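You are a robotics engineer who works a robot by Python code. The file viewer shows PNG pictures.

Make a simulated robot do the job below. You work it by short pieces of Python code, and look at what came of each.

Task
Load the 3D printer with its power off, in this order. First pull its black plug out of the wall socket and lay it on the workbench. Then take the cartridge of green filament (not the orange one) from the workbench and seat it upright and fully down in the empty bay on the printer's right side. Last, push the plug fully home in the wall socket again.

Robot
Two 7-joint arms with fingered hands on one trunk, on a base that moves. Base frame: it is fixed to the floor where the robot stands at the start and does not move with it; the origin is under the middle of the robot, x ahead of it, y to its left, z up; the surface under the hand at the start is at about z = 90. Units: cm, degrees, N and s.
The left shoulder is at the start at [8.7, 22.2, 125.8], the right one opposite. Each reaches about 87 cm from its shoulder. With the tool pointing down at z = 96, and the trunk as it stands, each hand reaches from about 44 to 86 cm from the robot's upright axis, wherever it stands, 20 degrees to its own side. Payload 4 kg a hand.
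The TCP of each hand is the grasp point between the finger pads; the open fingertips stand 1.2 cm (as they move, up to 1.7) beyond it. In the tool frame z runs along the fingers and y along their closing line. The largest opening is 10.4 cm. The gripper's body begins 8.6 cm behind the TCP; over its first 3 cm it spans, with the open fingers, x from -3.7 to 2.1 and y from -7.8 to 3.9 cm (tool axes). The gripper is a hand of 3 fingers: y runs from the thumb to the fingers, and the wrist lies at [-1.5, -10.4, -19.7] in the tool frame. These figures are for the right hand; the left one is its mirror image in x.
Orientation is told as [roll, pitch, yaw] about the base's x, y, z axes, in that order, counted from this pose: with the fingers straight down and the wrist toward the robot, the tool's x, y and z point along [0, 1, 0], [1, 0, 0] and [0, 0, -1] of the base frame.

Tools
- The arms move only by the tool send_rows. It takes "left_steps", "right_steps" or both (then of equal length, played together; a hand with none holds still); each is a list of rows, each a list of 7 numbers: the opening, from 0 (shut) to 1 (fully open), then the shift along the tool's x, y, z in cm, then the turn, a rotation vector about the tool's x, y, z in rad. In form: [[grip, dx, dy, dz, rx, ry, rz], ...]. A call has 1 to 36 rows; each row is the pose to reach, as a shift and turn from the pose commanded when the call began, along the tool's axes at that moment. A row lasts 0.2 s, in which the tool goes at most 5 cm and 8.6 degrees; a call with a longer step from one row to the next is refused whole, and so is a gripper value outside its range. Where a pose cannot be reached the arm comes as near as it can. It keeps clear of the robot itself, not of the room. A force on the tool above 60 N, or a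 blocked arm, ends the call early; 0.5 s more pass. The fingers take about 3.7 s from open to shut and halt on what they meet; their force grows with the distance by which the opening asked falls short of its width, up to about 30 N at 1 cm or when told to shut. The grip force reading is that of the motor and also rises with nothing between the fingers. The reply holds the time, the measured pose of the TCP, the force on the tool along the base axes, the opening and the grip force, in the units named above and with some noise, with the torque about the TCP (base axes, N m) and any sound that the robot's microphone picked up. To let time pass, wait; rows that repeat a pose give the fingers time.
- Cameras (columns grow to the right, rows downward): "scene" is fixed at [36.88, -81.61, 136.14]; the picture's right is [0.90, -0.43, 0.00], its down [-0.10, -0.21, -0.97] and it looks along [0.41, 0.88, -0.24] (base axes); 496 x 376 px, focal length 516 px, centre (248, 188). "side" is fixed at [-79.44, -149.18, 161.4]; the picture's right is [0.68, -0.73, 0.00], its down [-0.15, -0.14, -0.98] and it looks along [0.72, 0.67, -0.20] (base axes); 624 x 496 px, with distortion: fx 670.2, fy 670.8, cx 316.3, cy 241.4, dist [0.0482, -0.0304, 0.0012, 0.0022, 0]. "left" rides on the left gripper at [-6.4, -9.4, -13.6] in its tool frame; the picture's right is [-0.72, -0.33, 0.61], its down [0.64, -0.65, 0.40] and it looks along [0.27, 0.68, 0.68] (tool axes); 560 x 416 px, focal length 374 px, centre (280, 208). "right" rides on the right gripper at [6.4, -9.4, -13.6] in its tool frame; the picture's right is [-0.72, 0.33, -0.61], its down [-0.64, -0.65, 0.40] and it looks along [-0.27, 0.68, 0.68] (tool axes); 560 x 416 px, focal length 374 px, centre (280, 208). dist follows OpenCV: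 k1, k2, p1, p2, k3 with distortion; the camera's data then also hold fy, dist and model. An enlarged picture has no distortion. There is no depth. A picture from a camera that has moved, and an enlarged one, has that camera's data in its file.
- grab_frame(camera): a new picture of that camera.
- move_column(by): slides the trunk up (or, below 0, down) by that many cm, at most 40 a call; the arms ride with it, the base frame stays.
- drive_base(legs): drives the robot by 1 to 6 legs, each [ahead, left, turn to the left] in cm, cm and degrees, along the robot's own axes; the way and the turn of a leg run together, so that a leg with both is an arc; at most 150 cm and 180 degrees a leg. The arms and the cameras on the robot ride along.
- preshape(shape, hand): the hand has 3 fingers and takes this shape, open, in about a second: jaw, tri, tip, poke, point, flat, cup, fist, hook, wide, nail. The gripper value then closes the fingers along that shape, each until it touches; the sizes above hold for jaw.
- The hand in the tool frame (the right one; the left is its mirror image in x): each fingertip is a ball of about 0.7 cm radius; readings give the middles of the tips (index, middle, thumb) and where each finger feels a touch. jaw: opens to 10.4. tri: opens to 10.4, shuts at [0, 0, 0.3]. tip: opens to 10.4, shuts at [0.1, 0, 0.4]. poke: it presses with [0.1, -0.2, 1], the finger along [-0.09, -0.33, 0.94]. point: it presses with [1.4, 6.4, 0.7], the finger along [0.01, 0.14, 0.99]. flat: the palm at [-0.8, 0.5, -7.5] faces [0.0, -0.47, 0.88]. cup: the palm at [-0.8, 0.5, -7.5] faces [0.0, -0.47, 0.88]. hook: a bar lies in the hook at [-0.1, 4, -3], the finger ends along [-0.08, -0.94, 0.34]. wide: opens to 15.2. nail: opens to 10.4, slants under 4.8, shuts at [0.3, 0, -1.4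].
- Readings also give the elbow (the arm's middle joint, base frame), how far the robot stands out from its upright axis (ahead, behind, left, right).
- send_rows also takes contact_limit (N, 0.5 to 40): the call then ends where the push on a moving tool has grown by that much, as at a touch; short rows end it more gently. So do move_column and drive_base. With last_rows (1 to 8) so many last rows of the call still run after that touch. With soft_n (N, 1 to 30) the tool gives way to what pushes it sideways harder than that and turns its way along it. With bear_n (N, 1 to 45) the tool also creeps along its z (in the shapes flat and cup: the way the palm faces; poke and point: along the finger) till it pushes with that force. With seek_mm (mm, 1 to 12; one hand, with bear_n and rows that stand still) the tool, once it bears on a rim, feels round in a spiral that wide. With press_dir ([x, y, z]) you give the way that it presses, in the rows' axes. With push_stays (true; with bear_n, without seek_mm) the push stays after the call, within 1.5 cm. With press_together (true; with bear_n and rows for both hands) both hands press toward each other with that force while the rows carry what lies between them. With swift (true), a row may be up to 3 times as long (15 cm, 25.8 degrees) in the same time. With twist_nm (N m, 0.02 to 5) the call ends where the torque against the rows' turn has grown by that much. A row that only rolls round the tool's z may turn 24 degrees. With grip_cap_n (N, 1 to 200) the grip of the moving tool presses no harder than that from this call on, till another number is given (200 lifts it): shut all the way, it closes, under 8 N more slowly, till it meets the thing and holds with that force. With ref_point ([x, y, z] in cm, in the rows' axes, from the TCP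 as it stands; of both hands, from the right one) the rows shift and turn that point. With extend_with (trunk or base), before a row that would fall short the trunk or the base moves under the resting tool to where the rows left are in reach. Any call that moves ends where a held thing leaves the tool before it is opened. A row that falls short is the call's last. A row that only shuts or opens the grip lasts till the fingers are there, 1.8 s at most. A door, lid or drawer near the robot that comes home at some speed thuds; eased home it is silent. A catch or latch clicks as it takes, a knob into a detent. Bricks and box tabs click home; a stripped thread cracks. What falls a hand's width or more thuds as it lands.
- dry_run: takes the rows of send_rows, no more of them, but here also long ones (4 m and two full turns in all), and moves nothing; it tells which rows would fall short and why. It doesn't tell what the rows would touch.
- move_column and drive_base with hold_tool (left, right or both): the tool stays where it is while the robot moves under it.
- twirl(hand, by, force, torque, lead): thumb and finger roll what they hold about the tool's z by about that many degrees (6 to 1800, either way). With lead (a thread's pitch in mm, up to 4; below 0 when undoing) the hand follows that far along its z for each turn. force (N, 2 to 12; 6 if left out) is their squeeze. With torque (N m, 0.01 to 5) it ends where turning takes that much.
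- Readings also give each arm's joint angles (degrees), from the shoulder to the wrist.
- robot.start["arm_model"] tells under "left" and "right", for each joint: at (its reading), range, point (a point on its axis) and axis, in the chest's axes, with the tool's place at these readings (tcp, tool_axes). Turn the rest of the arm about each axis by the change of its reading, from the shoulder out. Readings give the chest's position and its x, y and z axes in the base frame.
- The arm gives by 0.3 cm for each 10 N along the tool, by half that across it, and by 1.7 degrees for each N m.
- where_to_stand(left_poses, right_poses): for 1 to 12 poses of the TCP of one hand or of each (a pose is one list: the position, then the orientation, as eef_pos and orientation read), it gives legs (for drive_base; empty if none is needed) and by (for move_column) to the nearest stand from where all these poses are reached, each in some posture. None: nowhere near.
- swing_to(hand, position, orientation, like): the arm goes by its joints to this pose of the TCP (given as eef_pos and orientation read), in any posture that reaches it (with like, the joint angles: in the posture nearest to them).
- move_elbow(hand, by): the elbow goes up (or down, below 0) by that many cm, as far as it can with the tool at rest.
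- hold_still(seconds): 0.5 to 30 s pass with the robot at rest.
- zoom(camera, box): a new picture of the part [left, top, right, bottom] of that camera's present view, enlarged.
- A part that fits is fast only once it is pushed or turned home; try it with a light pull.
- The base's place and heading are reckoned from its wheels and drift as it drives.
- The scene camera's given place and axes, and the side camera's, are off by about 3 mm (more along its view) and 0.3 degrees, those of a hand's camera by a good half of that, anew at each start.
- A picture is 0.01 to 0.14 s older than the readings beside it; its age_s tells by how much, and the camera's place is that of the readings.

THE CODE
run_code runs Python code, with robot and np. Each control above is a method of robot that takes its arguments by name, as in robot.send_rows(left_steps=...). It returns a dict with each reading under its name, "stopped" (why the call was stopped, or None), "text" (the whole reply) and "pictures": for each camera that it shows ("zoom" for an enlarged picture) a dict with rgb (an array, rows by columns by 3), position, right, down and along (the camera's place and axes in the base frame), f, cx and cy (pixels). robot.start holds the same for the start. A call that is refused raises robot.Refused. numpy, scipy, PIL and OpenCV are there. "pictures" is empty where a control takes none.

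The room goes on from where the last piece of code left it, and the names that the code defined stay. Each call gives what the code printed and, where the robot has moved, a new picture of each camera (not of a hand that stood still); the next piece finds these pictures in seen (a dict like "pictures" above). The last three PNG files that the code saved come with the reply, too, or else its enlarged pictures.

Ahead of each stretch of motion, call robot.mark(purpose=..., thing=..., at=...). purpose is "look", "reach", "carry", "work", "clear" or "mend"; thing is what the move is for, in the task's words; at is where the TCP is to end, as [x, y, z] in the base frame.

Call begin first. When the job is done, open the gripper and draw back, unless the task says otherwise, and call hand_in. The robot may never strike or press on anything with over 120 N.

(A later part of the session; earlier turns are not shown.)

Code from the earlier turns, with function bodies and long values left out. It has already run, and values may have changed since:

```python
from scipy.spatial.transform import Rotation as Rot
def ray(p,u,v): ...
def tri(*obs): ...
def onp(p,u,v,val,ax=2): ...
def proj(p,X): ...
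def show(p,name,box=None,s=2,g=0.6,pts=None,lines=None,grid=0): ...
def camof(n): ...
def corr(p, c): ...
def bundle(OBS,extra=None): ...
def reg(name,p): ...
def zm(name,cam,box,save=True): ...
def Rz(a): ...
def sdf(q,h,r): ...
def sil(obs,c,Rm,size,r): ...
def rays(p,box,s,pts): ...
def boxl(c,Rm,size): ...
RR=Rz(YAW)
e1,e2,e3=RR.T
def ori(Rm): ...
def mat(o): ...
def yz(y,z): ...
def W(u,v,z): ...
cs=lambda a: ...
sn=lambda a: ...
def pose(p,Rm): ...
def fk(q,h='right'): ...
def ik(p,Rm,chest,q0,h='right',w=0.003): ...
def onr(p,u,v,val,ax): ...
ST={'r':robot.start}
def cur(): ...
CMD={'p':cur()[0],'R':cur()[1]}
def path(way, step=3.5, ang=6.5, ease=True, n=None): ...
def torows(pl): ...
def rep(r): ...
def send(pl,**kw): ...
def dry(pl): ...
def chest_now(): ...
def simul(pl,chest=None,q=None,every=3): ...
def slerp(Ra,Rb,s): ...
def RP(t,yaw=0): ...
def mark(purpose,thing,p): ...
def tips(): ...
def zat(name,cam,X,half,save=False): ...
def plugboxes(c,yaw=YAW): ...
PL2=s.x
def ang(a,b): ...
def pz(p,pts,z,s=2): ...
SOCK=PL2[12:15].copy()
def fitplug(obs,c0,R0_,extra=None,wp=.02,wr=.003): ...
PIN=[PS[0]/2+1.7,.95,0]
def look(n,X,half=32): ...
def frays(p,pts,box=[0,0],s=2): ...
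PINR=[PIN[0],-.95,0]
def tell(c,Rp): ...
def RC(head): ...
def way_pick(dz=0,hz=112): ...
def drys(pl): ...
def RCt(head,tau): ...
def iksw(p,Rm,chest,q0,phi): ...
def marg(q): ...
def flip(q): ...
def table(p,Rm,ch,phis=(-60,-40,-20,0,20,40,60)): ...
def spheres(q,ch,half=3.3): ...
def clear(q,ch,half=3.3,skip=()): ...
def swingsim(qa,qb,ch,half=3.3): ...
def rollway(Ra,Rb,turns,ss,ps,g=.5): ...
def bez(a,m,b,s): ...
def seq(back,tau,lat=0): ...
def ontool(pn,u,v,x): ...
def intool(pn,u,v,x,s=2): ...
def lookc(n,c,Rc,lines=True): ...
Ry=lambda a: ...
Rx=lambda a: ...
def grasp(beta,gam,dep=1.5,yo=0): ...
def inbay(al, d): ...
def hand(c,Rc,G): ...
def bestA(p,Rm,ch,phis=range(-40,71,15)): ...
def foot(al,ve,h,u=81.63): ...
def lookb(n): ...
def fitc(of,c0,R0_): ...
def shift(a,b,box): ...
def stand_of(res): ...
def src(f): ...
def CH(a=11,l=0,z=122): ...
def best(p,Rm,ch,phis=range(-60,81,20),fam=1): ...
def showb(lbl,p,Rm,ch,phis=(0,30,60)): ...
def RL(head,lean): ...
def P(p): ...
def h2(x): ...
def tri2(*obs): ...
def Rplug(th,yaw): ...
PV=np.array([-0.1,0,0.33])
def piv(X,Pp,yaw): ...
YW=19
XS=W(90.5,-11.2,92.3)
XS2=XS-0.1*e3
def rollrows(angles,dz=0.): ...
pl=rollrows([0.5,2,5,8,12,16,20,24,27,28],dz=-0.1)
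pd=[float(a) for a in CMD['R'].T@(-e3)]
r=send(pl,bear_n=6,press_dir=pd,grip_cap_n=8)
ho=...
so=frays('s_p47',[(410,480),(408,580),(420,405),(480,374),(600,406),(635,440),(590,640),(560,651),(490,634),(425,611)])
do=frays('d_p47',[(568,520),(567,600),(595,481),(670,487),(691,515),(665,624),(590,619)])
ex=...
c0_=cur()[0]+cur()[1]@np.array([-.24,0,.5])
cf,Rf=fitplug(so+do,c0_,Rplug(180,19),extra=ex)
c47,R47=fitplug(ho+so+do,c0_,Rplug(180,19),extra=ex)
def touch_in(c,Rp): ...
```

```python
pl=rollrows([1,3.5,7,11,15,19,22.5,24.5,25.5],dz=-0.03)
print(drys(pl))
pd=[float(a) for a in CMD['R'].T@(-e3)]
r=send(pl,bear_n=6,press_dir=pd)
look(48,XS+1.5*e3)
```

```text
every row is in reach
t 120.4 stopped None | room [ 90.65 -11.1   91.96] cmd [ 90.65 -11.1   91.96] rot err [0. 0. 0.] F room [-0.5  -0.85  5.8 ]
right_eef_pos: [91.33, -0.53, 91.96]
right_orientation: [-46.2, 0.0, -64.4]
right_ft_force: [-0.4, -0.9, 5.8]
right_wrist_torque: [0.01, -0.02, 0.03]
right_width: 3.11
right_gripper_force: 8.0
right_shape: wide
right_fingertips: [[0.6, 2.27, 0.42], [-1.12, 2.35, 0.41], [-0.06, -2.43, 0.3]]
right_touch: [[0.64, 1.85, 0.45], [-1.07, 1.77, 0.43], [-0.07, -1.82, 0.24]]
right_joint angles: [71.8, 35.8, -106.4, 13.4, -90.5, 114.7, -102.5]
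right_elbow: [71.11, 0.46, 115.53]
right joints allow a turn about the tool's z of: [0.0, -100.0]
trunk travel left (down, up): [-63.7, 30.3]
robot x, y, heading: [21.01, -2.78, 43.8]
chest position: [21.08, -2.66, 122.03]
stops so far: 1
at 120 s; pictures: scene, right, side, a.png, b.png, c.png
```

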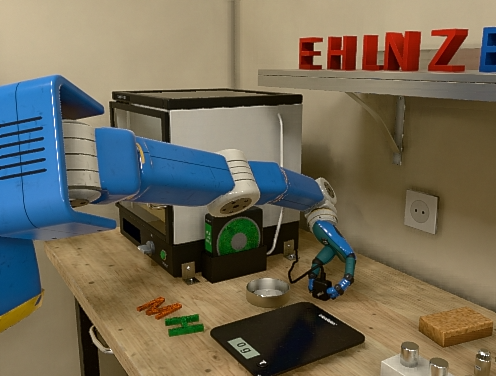

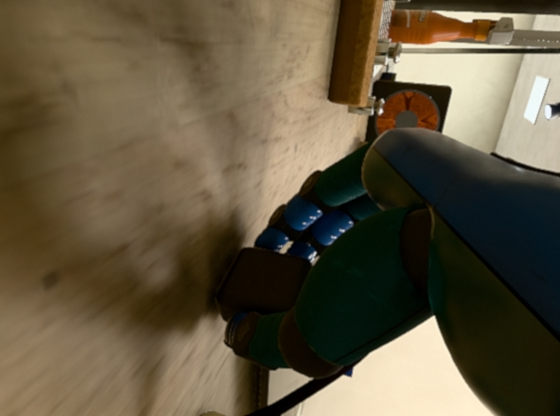

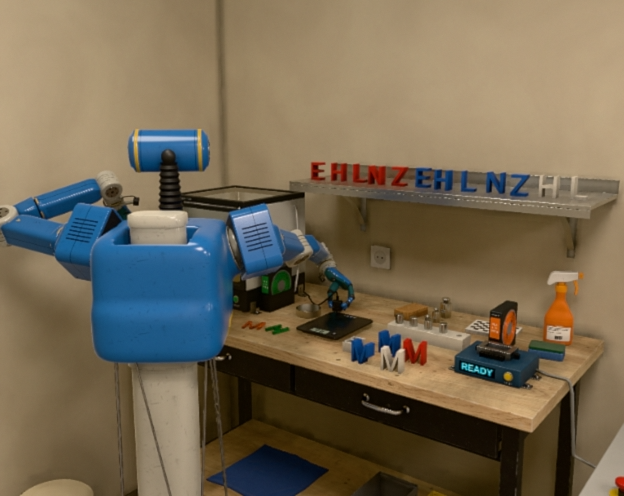

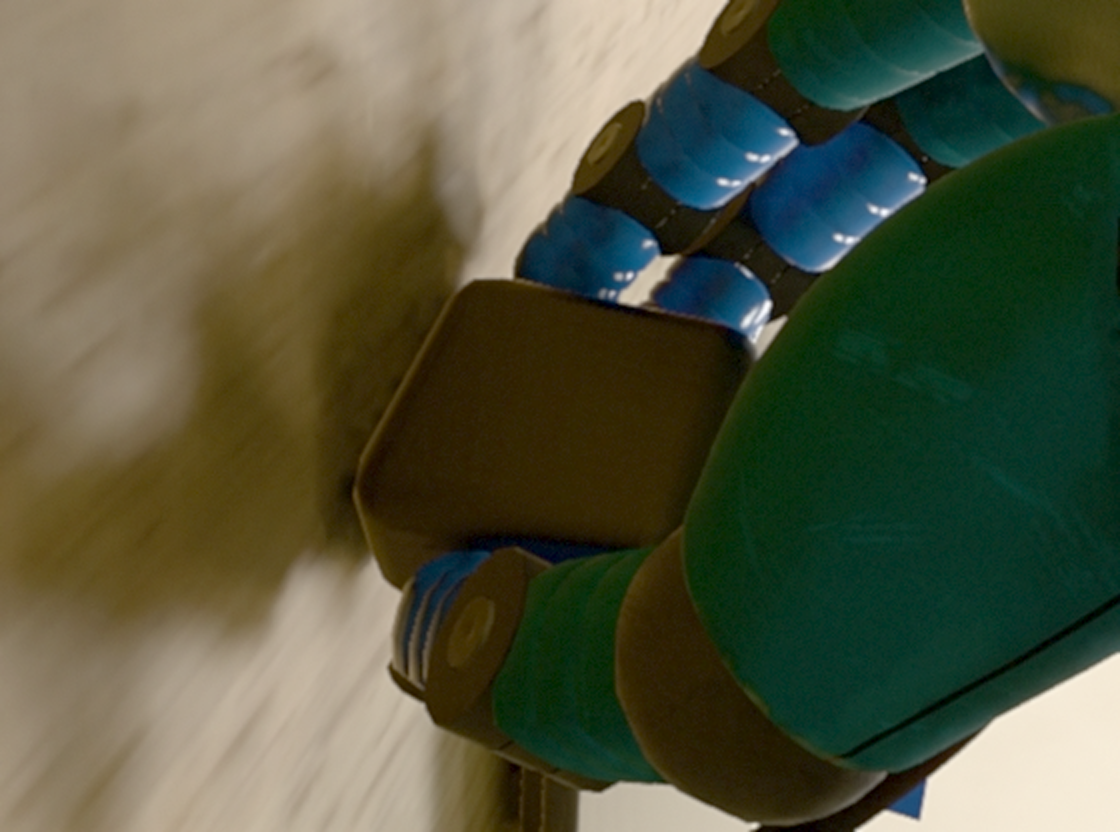

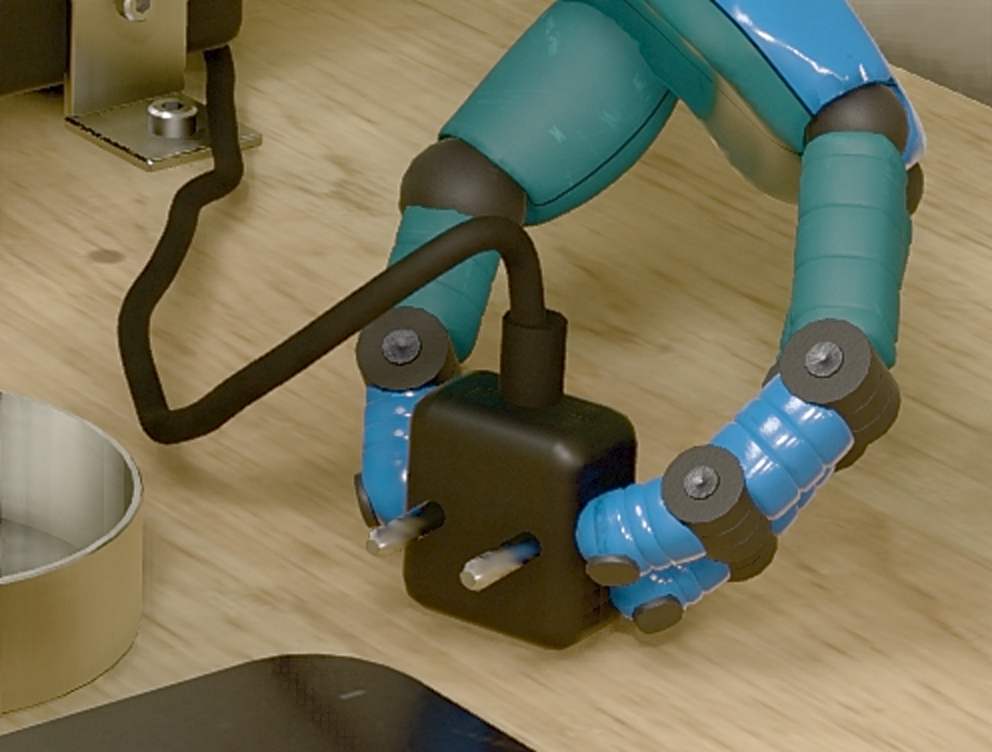

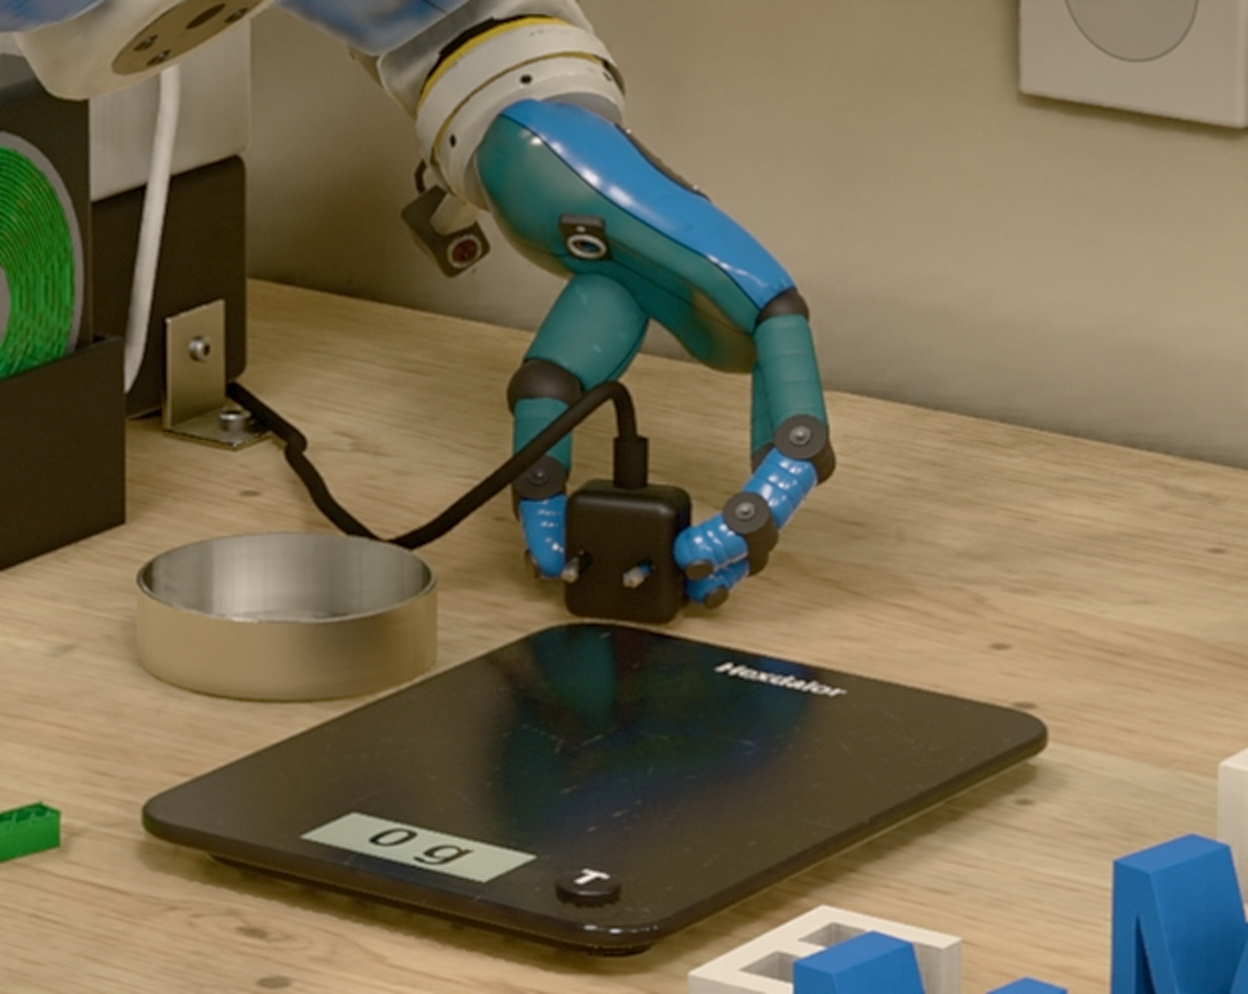

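```python
ho=rays('r_p48',[0,0],2,[(490,279),(570,292),(680,314),(735,333),(458,293),(420,355),(375,440),(355,492),(367,540),(385,578)])
so=frays('s_p48',[(407,480),(405,580),(420,401),(480,372),(600,405),(635,440),(590,637),(558,648),(490,631),(422,607)])
do=frays('d_p48',[(567,520),(566,600),(595,480),(670,486),(690,513),(663,623),(590,618)])
ex=[(frays('s_p48',[(378,544)])[0],PIN),(frays('s_p48',[(474,576)])[0],PINR),(frays('d_p48',[(570,574)])[0],PIN),(frays('d_p48',[(632,580)])[0],PINR)]
c48,R48=fitplug(ho+so+do,c47,R47,extra=ex);tell(c48,R48);touch_in(c48,R48)
X0=CMD['p']+CMD['R']@PV;print(X0@RR)
XT=W(104,-12.5,93.2)
pl=path([piv(X0+1.2*e3+0.3*e1,128,18.5),piv(W(94.5,-11.6,94.6),95,13),piv(W(100.5,-12.2,94.8),55,5),piv(XT+0.45*e3,27,1)],step=2.5,ang=7.5)
d=drys(pl);print(len(pl),d)
q=np.array(ST['r']['right_joint angles']);ch0=chest_now()
pl2=pl+[piv(XT,a,1) for a in range(35,85,8)]
print(drys(pl2))
for i,(p,Rm,g) in enumerate(pl2):
    q,e,pts=ik(p,Rm,ch0,q)
    if i%2==0: print(i,np.round(q),round(e,2),np.round(pts[[3,5]]@RR).tolist(),np.round(p@RR,1),clear(q,ch0,2.4,skip=('plug','bracket','bench')))
```

```text
res [-0.06 -0.03 -0.02 -0.08 -0.06 -0.03 -0.05  0.03  0.07  0.05 -0.05 -0.09
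 -0.04 -0.03 -0.    0.06  0.04 -0.05 -0.05 -0.07 -0.03 -0.03 -0.07 -0.07
 -0.04 -0.06 -0.03 -0.   -0.    0.    0.    0.    0.01 -0.05  0.01 -0.03
 -0.03  0.01 -0.02  0.01 -0.    0.03  0.02 -0.    0.04]
centre [ 90.1  -11.38  91.92] pins [array([ 87.05, -11.42,  92.02]), array([ 87.66, -13.22,  92.03])] top edge [array([ 88.36, -10.19,  89.96]), array([ 89.45, -13.41,  89.97])] ypr [  18.8    -0.23 -178.01]
in tool [-0.4   0.09  0.47] tips in plug [[-0.76 -2.18  0.67]
 [ 0.47 -2.27 -0.54]
 [-0.35  2.52  0.1 ]]
touch in plug [[-0.76 -1.76  0.72]
 [ 0.45 -1.69 -0.49]
 [-0.39  1.91  0.06]]
[ 90.36 -11.2   91.8 ]
17 every row is in reach
every row is in reach
0 [  76.   42. -113.   26.  -82.  112.  -94.] 0.0 [[72.0, -10.0, 119.0], [99.0, 3.0, 108.0]] [ 90.7 -11.1  92.4] [('printer', 2.8), ('scale', 4.0), ('wall', 10.3)]
2 [  82.   55. -111.   52.  -83.  104.  -74.] 0.0 [[73.0, -16.0, 124.0], [97.0, 2.0, 111.0]] [ 91.4 -11.2  93.8] [('printer', 4.1), ('scale', 5.0), ('shelf', 6.3)]
4 [  85.   64. -111.   65.  -87.   96.  -59.] 0.0 [[73.0, -20.0, 127.0], [94.0, -0.0, 114.0]] [ 93.1 -11.4  94.6] [('shelf', 4.5), ('printer', 5.7), ('scale', 6.9)]
6 [  87.   69. -111.   76.  -94.   89.  -44.] 0.0 [[72.0, -22.0, 129.0], [92.0, -2.0, 115.0]] [ 95.  -11.6  94.9] [('shelf', 4.3), ('printer', 7.1), ('scale', 8.9)]
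8 [  88.   72. -112.   82. -103.   83.  -28.] 0.0 [[72.0, -24.0, 129.0], [90.0, -2.0, 114.0]] [ 97.  -11.9  95.1] [('shelf', 5.0), ('printer', 7.9), ('letters', 9.9)]
10 [  87.   73. -113.   87. -114.   80.  -12.] 0.0 [[72.0, -25.0, 129.0], [88.0, -3.0, 112.0]] [ 99.2 -12.1  95.1] [('shelf', 6.0), ('printer', 8.3), ('letters', 10.9)]
12 [  85.   72. -115.   89. -126.   79.    5.] 0.0 [[72.0, -24.0, 128.0], [86.0, -3.0, 109.0]] [101.1 -12.3  95.1] [('shelf', 6.0), ('printer', 8.4), ('scale', 10.1)]
14 [  80.   68. -116.   86. -137.   82.   22.] 0.0 [[73.0, -23.0, 126.0], [85.0, -3.0, 104.0]] [102.9 -12.4  94.4] [('shelf', 6.1), ('scale', 6.5), ('bay', 7.0)]
16 [  78.   65. -117.   83. -142.   84.   30.] 0.0 [[73.0, -22.0, 124.0], [85.0, -2.0, 101.0]] [103.8 -12.5  93.9] [('scale', 4.0), ('bay', 5.0), ('shelf', 6.7)]
18 [  80.   67. -114.   80. -129.   78.   11.] 0.0 [[73.0, -22.0, 126.0], [88.0, -2.0, 106.0]] [103.8 -12.5  93.5] [('shelf', 6.1), ('printer', 7.9), ('bay', 7.9)]
20 [  81.   66. -110.   72. -114.   78.  -11.] 0.0 [[73.0, -22.0, 126.0], [92.0, -2.0, 110.0]] [103.9 -12.5  93.5] [('shelf', 5.9), ('printer', 7.9), ('wall', 9.7)]
22 [  80.   61. -106.   55. -101.   82.  -35.] 0.0 [[73.0, -19.0, 125.0], [97.0, -2.0, 112.0]] [104.  -12.5  93.5] [('wall', 5.8), ('shelf', 5.9), ('printer', 7.8)]
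at 120 s; pictures: scene, side
```

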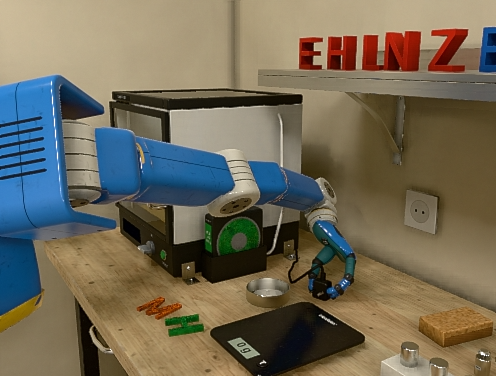

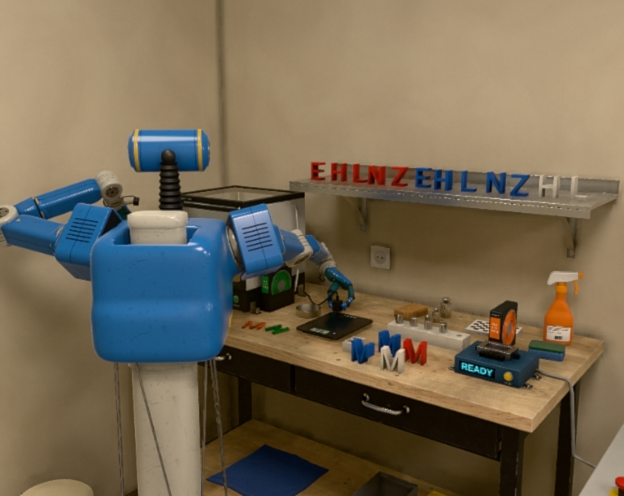

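```python
mark('mend','black plug',pl[-1][0]);r=send(pl,grip_cap_n=16)
look(49,XT-0.5*e3-1.5*e1)
```

```text
t 124.2 stopped None | room [103.87 -12.51  93.59] cmd [103.75 -12.5   93.89] rot err [-0.01  0.4   0.05] F room [ 0.05 -1.31  0.5 ]
right_eef_pos: [104.62, -0.4, 93.59]
right_orientation: [62.6, 0.0, -82.3]
right_ft_force: [0.2, -1.3, 0.5]
right_wrist_torque: [0.01, 0.09, 0.08]
right_width: 2.92
right_gripper_force: 15.6
right_shape: wide
right_fingertips: [[0.6, 2.27, 0.42], [-1.12, 2.35, 0.41], [-0.12, -2.23, 0.31]]
right_touch: [[0.57, 1.95, 0.44], [-1.22, 1.91, 0.39], [-0.12, -1.71, 0.33]]
right_joint angles: [72.5, 66.5, -108.7, 84.2, -145.9, 86.0, 27.2]
right_elbow: [74.73, -14.91, 122.85]
right joints allow a turn about the tool's z of: [290.0, -50.0]
trunk travel left (down, up): [-63.7, 30.3]
robot x, y, heading: [21.01, -2.77, 43.8]
chest position: [21.27, -2.72, 122.28]
stops so far: 1
at 125 s; pictures: scene, right, side, a.png, b.png, c.png
```

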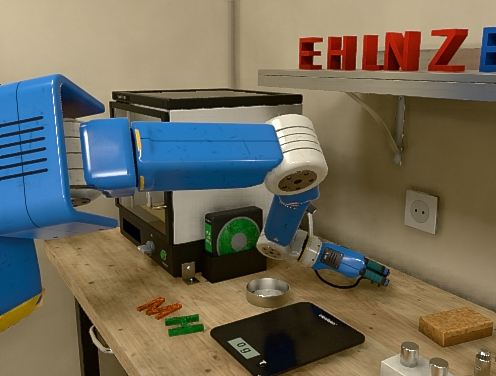

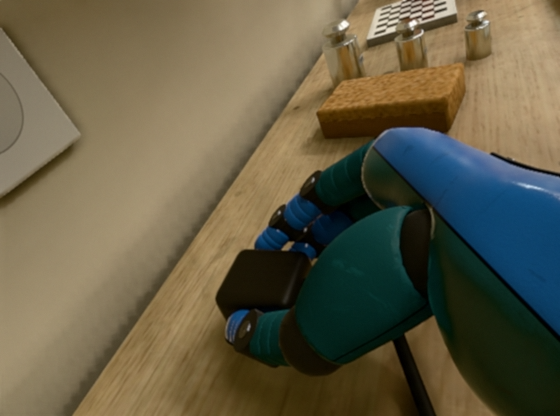

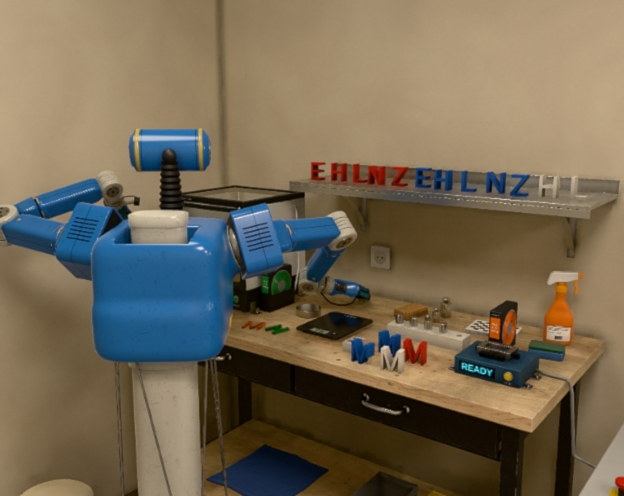

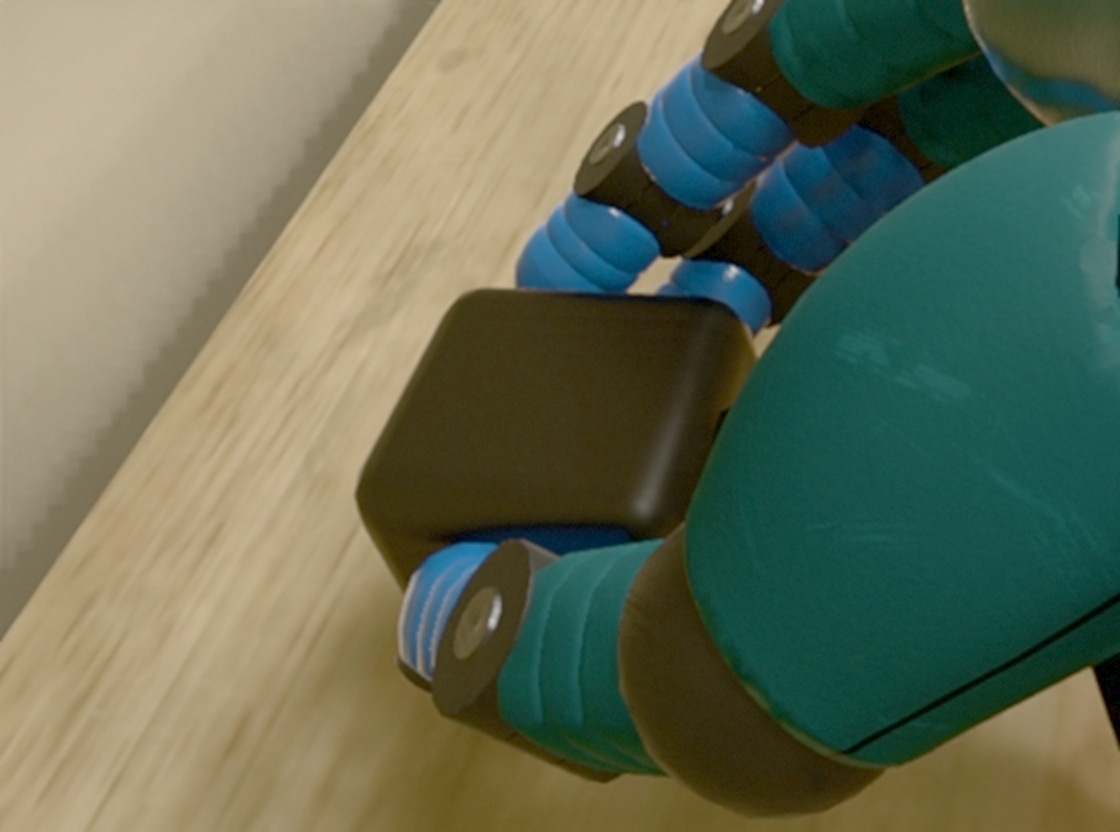

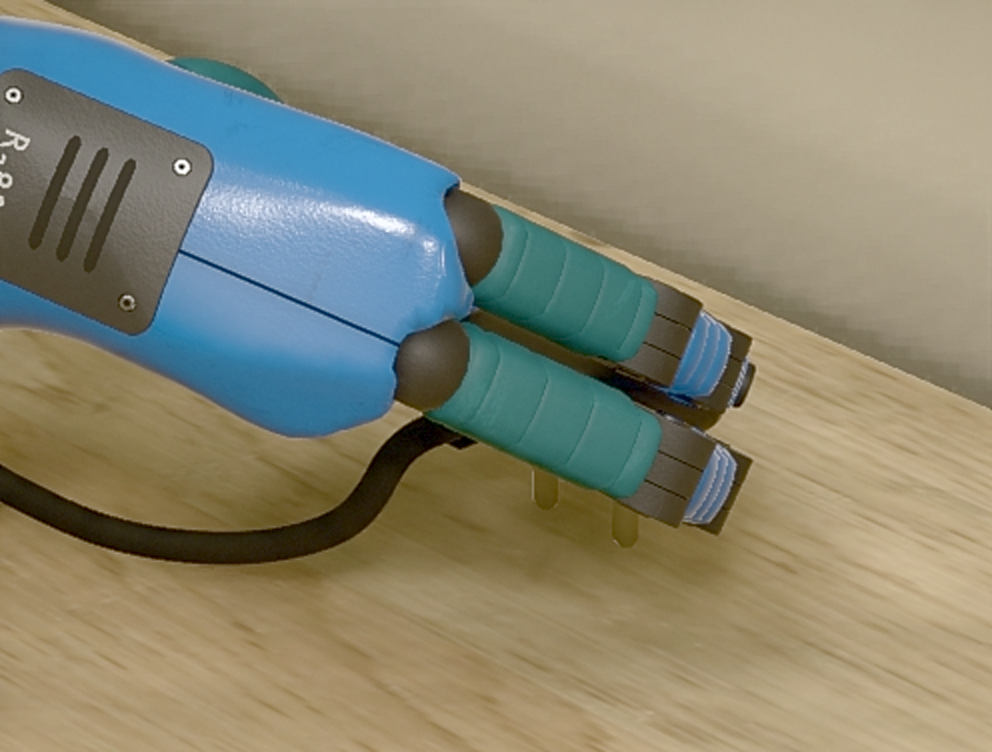

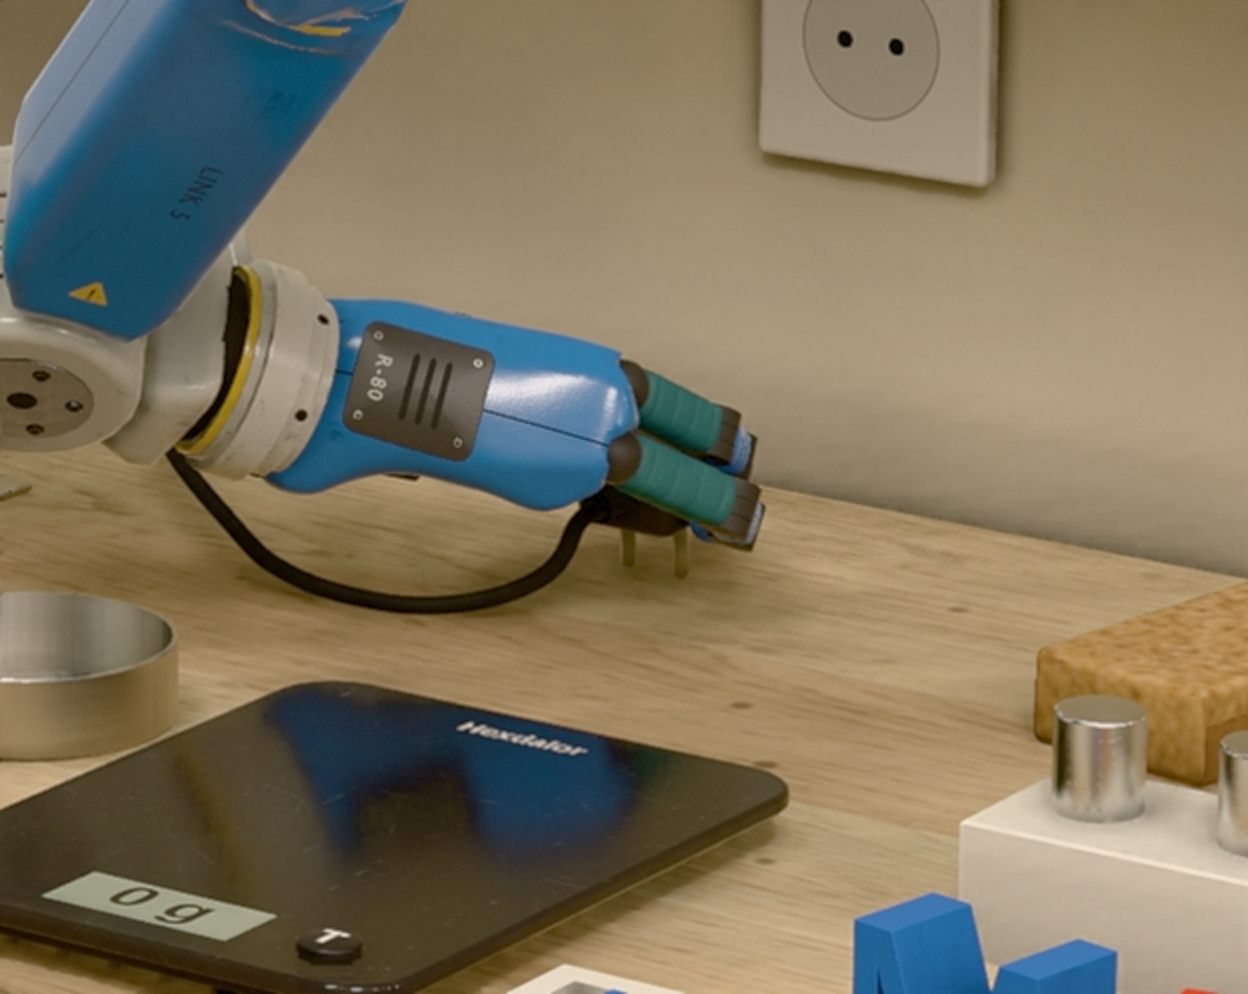

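```python
ho=rays('r_p49',[0,0],2,[(485,289),(570,292),(660,295),(712,299),(740,320),(455,302),(420,362),(378,440),(357,490),(368,530),(395,577)])
do=frays('d_p49',[(630,530),(665,537)])
ex=[(frays('s_p49',[(546,497)])[0],PIN),(frays('s_p49',[(625,534)])[0],PINR),(frays('d_p49',[(629,560)])[0],PIN),(frays('d_p49',[(682,571)])[0],PINR)]
c0_=cur()[0]+cur()[1]@np.array([-.4,0,.47])
c49,R49=fitplug(ho+do,c0_,Rplug(80,1),extra=ex);tell(c49,R49);touch_in(c49,R49)
print(PL2, PL2[:3]@RR, SOCK@RR if SOCK[1]>-5 else SOCK)
zat('s_k49','scene',W(115,-13.5,105),31.5);zat('d_k49','side',W(115,-13.5,105),42)
SC=W(115.0,-13.56,104.71)
L=boxl(SC+0.5*e1,RR,(1.0,8.45,8.45))
show('s_k49','a',g=.8,lines=L);show('d_k49','b',g=.8,box=[200,150,430,350],s=4,lines=L);show('s_k49','c',g=.8)
```

```text
res [ 0.02  0.01  0.01 -0.01 -0.02  0.01 -0.   -0.   -0.01  0.01  0.03  0.
  0.02 -0.01 -0.   -0.   -0.    0.02  0.    0.02 -0.    0.03  0.02 -0.01
  0.02 -0.01  0.   -0.03 -0.02  0.01 -0.02]
centre [103.83 -12.62  92.99] pins [array([104.  , -11.63,  90.11]), array([104.07, -13.53,  90.08])] top edge [array([105.85, -10.83,  91.96]), array([105.97, -14.23,  91.91])] ypr [ 2.13  0.77 85.95]
in tool [-0.55  0.11  0.24] tips in plug [[-0.92 -2.16  0.71]
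 [ 0.54 -2.25 -0.19]
 [-0.3   2.34  0.32]]
touch in plug [[-0.88 -1.84  0.72]
 [ 0.62 -1.81 -0.25]
 [-0.29  1.82  0.33]]
[115.8   -0.15 104.71   6.65   2.41   3.46   3.96   0.57   0.94   8.42
   8.     0.35 116.19   0.38 104.86   0.1   -0.4    0.48] [115.   -13.56 104.71] [115.45 -13.08 104.86]
at 125 s; pictures: a.png, b.png, c.png
```

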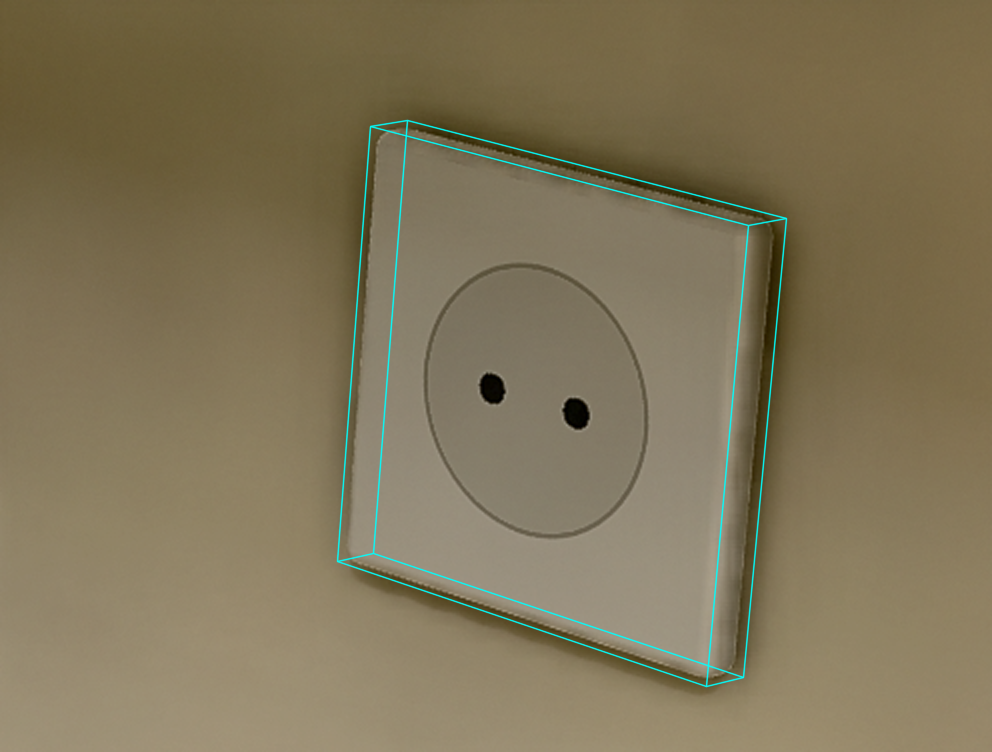

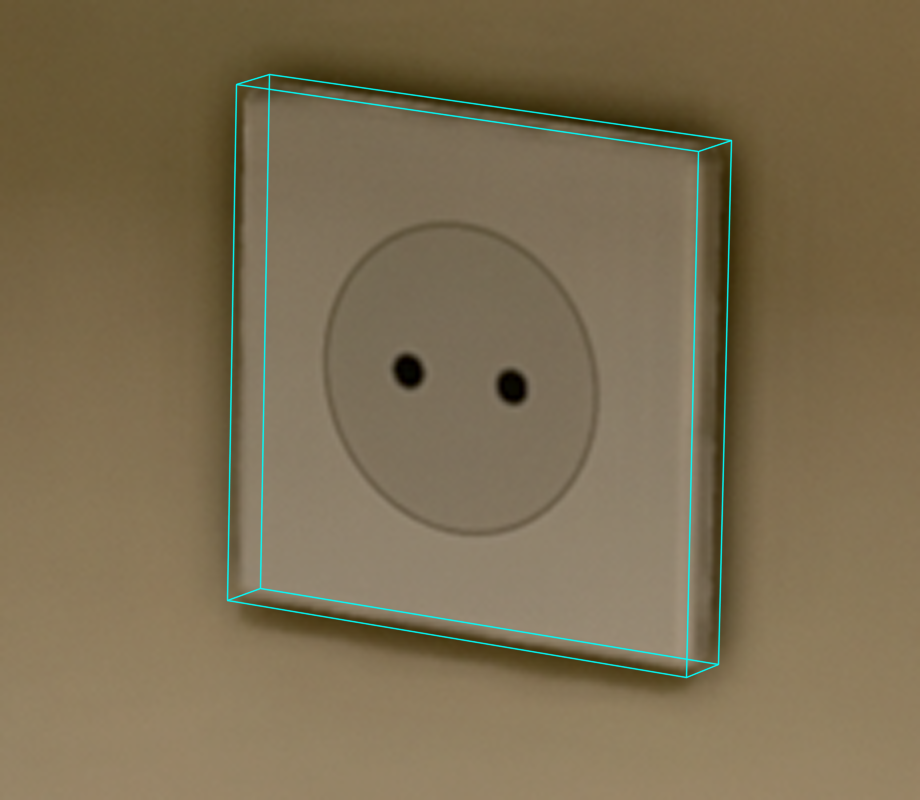

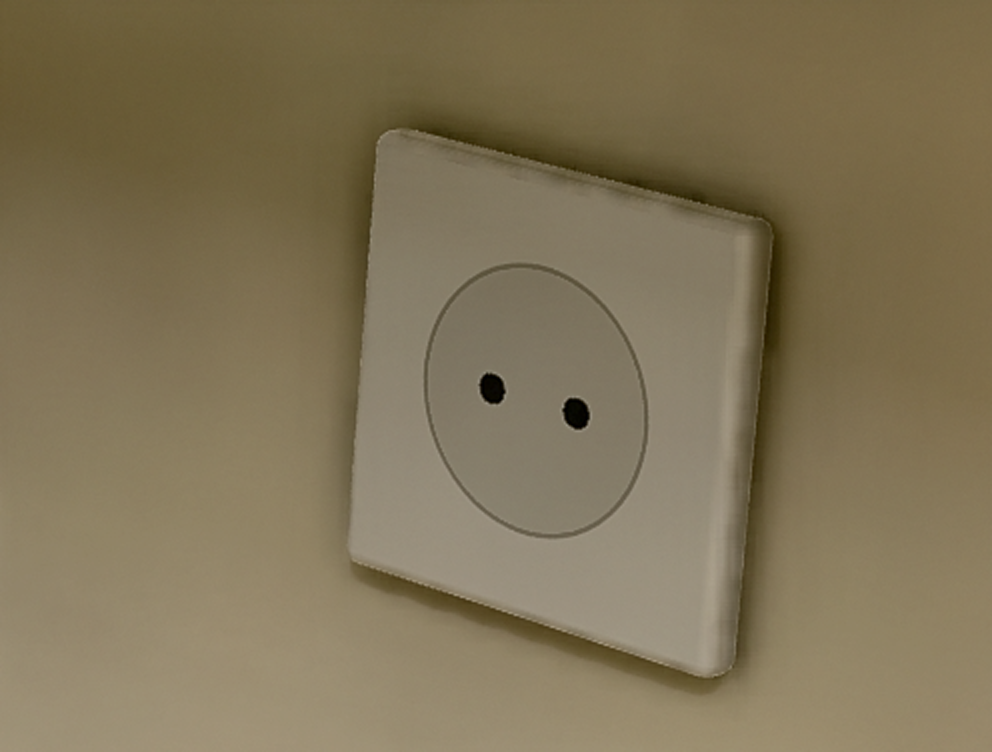

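```python
CMD['p'],CMD['R']=cur()
X0=CMD['p']+CMD['R']@PV
XL=W(111.8,-12.9,112.3)
pl=path([piv(X0+3*e3+0.3*e1,25,1),piv(W(107.5,-12.7,105.5),2,0.3),piv(XL,-14,0)],step=2.8,ang=6)
d=drys(pl);print(len(pl),d)
q=np.array(ST['r']['right_joint angles']);ch0=chest_now()
pl2=pl+[piv(W(113.6,-13,111.7),-14,0),piv(W(112.7,-13,109.3),-5,0),piv(W(112.7,-13,109.3),5,0),piv(W(111,-13,105),5,0),piv(W(114,-13.2,105),5,0)]
print(drys(pl2))
for i,(p,Rm,g) in enumerate(pl2):
    q,e,pts=ik(p,Rm,ch0,q)
    print(i,np.round(q),round(e,2),np.round(pts[[3,5]]@RR).tolist(),np.round(p@RR,1),clear(q,ch0,2.4,skip=('plug','bench','wall')))
```

```text
10 every row is in reach
every row is in reach
0 [  73.   66. -109.   84. -146.   86.   27.] 0.0 [[73.0, -23.0, 123.0], [85.0, -2.0, 102.0]] [103.9 -12.5  94.5] [('scale', 4.6), ('bay', 5.3), ('bracket', 6.0)]
1 [  75.   68. -109.   86. -147.   88.   27.] 0.0 [[73.0, -24.0, 124.0], [85.0, -2.0, 103.0]] [104.1 -12.5  96.5] [('bracket', 4.8), ('scale', 6.0), ('bay', 6.2)]
2 [  75.   68. -109.   86. -150.   90.   30.] 0.0 [[73.0, -24.0, 124.0], [85.0, -2.0, 104.0]] [104.6 -12.5  98.9] [('bracket', 4.5), ('scale', 6.5), ('shelf', 6.6)]
3 [  76.   68. -109.   86. -154.   92.   33.] 0.0 [[73.0, -24.0, 125.0], [86.0, -2.0, 104.0]] [105.3 -12.6 101.1] [('bracket', 4.3), ('shelf', 6.5), ('bay', 6.8)]
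4 [  76.   68. -110.   84. -157.   94.   36.] 0.0 [[73.0, -23.0, 125.0], [86.0, -2.0, 105.0]] [106.1 -12.6 103.2] [('bracket', 4.0), ('shelf', 6.5), ('bay', 6.9)]
5 [  77.   67. -110.   82. -160.   95.   39.] 0.0 [[73.0, -23.0, 125.0], [87.0, -2.0, 105.0]] [107.1 -12.7 105.4] [('bracket', 3.6), ('shelf', 6.4), ('bay', 7.1)]
6 [  79.   66. -114.   79. -161.   95.   42.] 0.0 [[73.0, -22.0, 125.0], [89.0, -2.0, 105.0]] [108.2 -12.8 107.6] [('bracket', 3.0), ('shelf', 6.1), ('bay', 7.4)]
7 [  81.   64. -118.   74. -161.   94.   46.] 0.0 [[73.0, -21.0, 126.0], [90.0, -2.0, 106.0]] [109.7 -12.8 109.9] [('bracket', 2.1), ('shelf', 5.7), ('bay', 7.8)]
8 [  83.   62. -121.   70. -161.   93.   48.] 0.0 [[73.0, -20.0, 126.0], [92.0, -2.0, 106.0]] [110.9 -12.9 111.5] [('bracket', 1.0), ('shelf', 5.7), ('printer', 8.0)]
9 [  83.   61. -122.   67. -161.   93.   49.] 0.0 [[73.0, -19.0, 126.0], [93.0, -2.0, 106.0]] [111.5 -12.9 112.3] [('bracket', 0.6), ('shelf', 5.7), ('printer', 8.1)]
10 [  81.   58. -121.   60. -160.   89.   49.] 0.0 [[73.0, -18.0, 124.0], [94.0, -3.0, 105.0]] [113.3 -13.  111.7] [('bracket', -1.2), ('shelf', 6.2), ('printer', 8.2)]
11 [  82.   61. -121.   67. -157.   87.   43.] 0.0 [[73.0, -19.0, 125.0], [93.0, -3.0, 106.0]] [112.4 -13.  109.4] [('bracket', -0.9), ('shelf', 5.7), ('printer', 8.2)]
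12 [  86.   65. -120.   71. -151.   84.   33.] 0.0 [[73.0, -21.0, 128.0], [93.0, -3.0, 110.0]] [112.4 -13.  109.4] [('bracket', -2.0), ('shelf', 5.2), ('printer', 8.2)]
13 [  82.   63. -120.   72. -152.   86.   39.] 0.0 [[73.0, -20.0, 126.0], [91.0, -3.0, 105.0]] [110.7 -13.  105.1] [('bracket', -0.3), ('shelf', 5.7), ('bay', 7.9)]
14 [  80.   59. -119.   62. -151.   80.   36.] 0.0 [[73.0, -19.0, 124.0], [94.0, -3.0, 105.0]] [113.7 -13.2 105.1] [('bracket', -2.3), ('shelf', 6.2), ('printer', 8.4)]
at 125 s; pictures: scene, side
```

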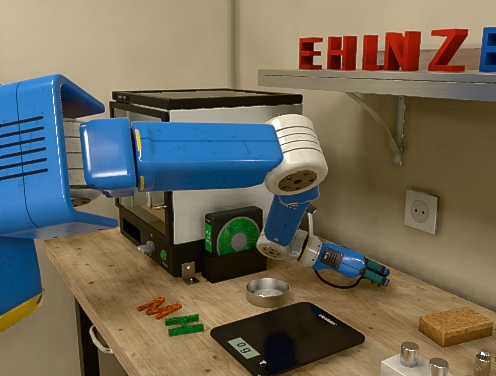

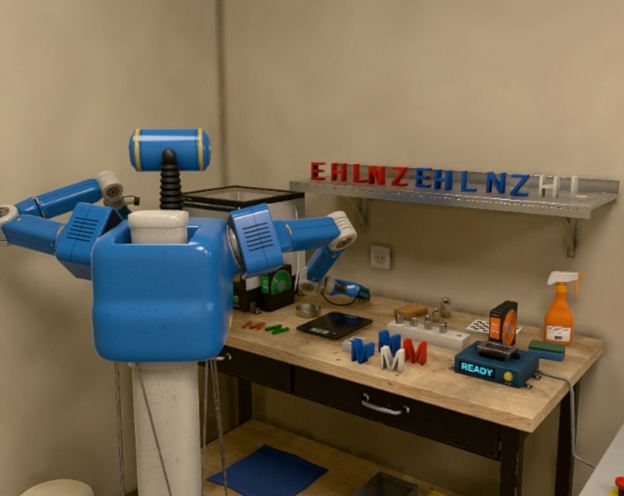

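```python
mark('carry','black plug',pl[-1][0]);r=send(pl,grip_cap_n=22)
look(50,W(113,-13.2,108.5))
```

```text
t 127.4 stopped None | room [111.21 -13.22 112.33] cmd [111.46 -12.9  112.32] rot err [ 0.   -0.3   0.05] F room [ 0.32  0.16 -0.6 ]
right_eef_pos: [111.99, -0.25, 112.33]
right_orientation: [104.3, 0.0, -83.3]
right_ft_force: [0.3, 0.2, -0.6]
right_wrist_torque: [-0.02, 0.01, -0.02]
right_width: 2.86
right_gripper_force: 21.1
right_shape: wide
right_fingertips: [[0.6, 2.27, 0.42], [-1.17, 2.24, 0.39], [0.05, -2.23, 0.31]]
right_touch: [[0.56, 1.94, 0.43], [-1.16, 1.87, 0.33], [-0.08, -1.76, 0.33]]
right_joint angles: [84.1, 61.7, -123.1, 69.3, -160.7, 93.3, 50.1]
right_elbow: [74.78, -10.97, 126.22]
right joints allow a turn about the tool's z of: [110.0, -50.0]
trunk travel left (down, up): [-63.7, 30.3]
robot x, y, heading: [21.01, -2.77, 43.8]
chest position: [21.35, -2.73, 122.09]
stops so far: 1
at 127 s; pictures: scene, right, side, a.png, b.png, c.png
```

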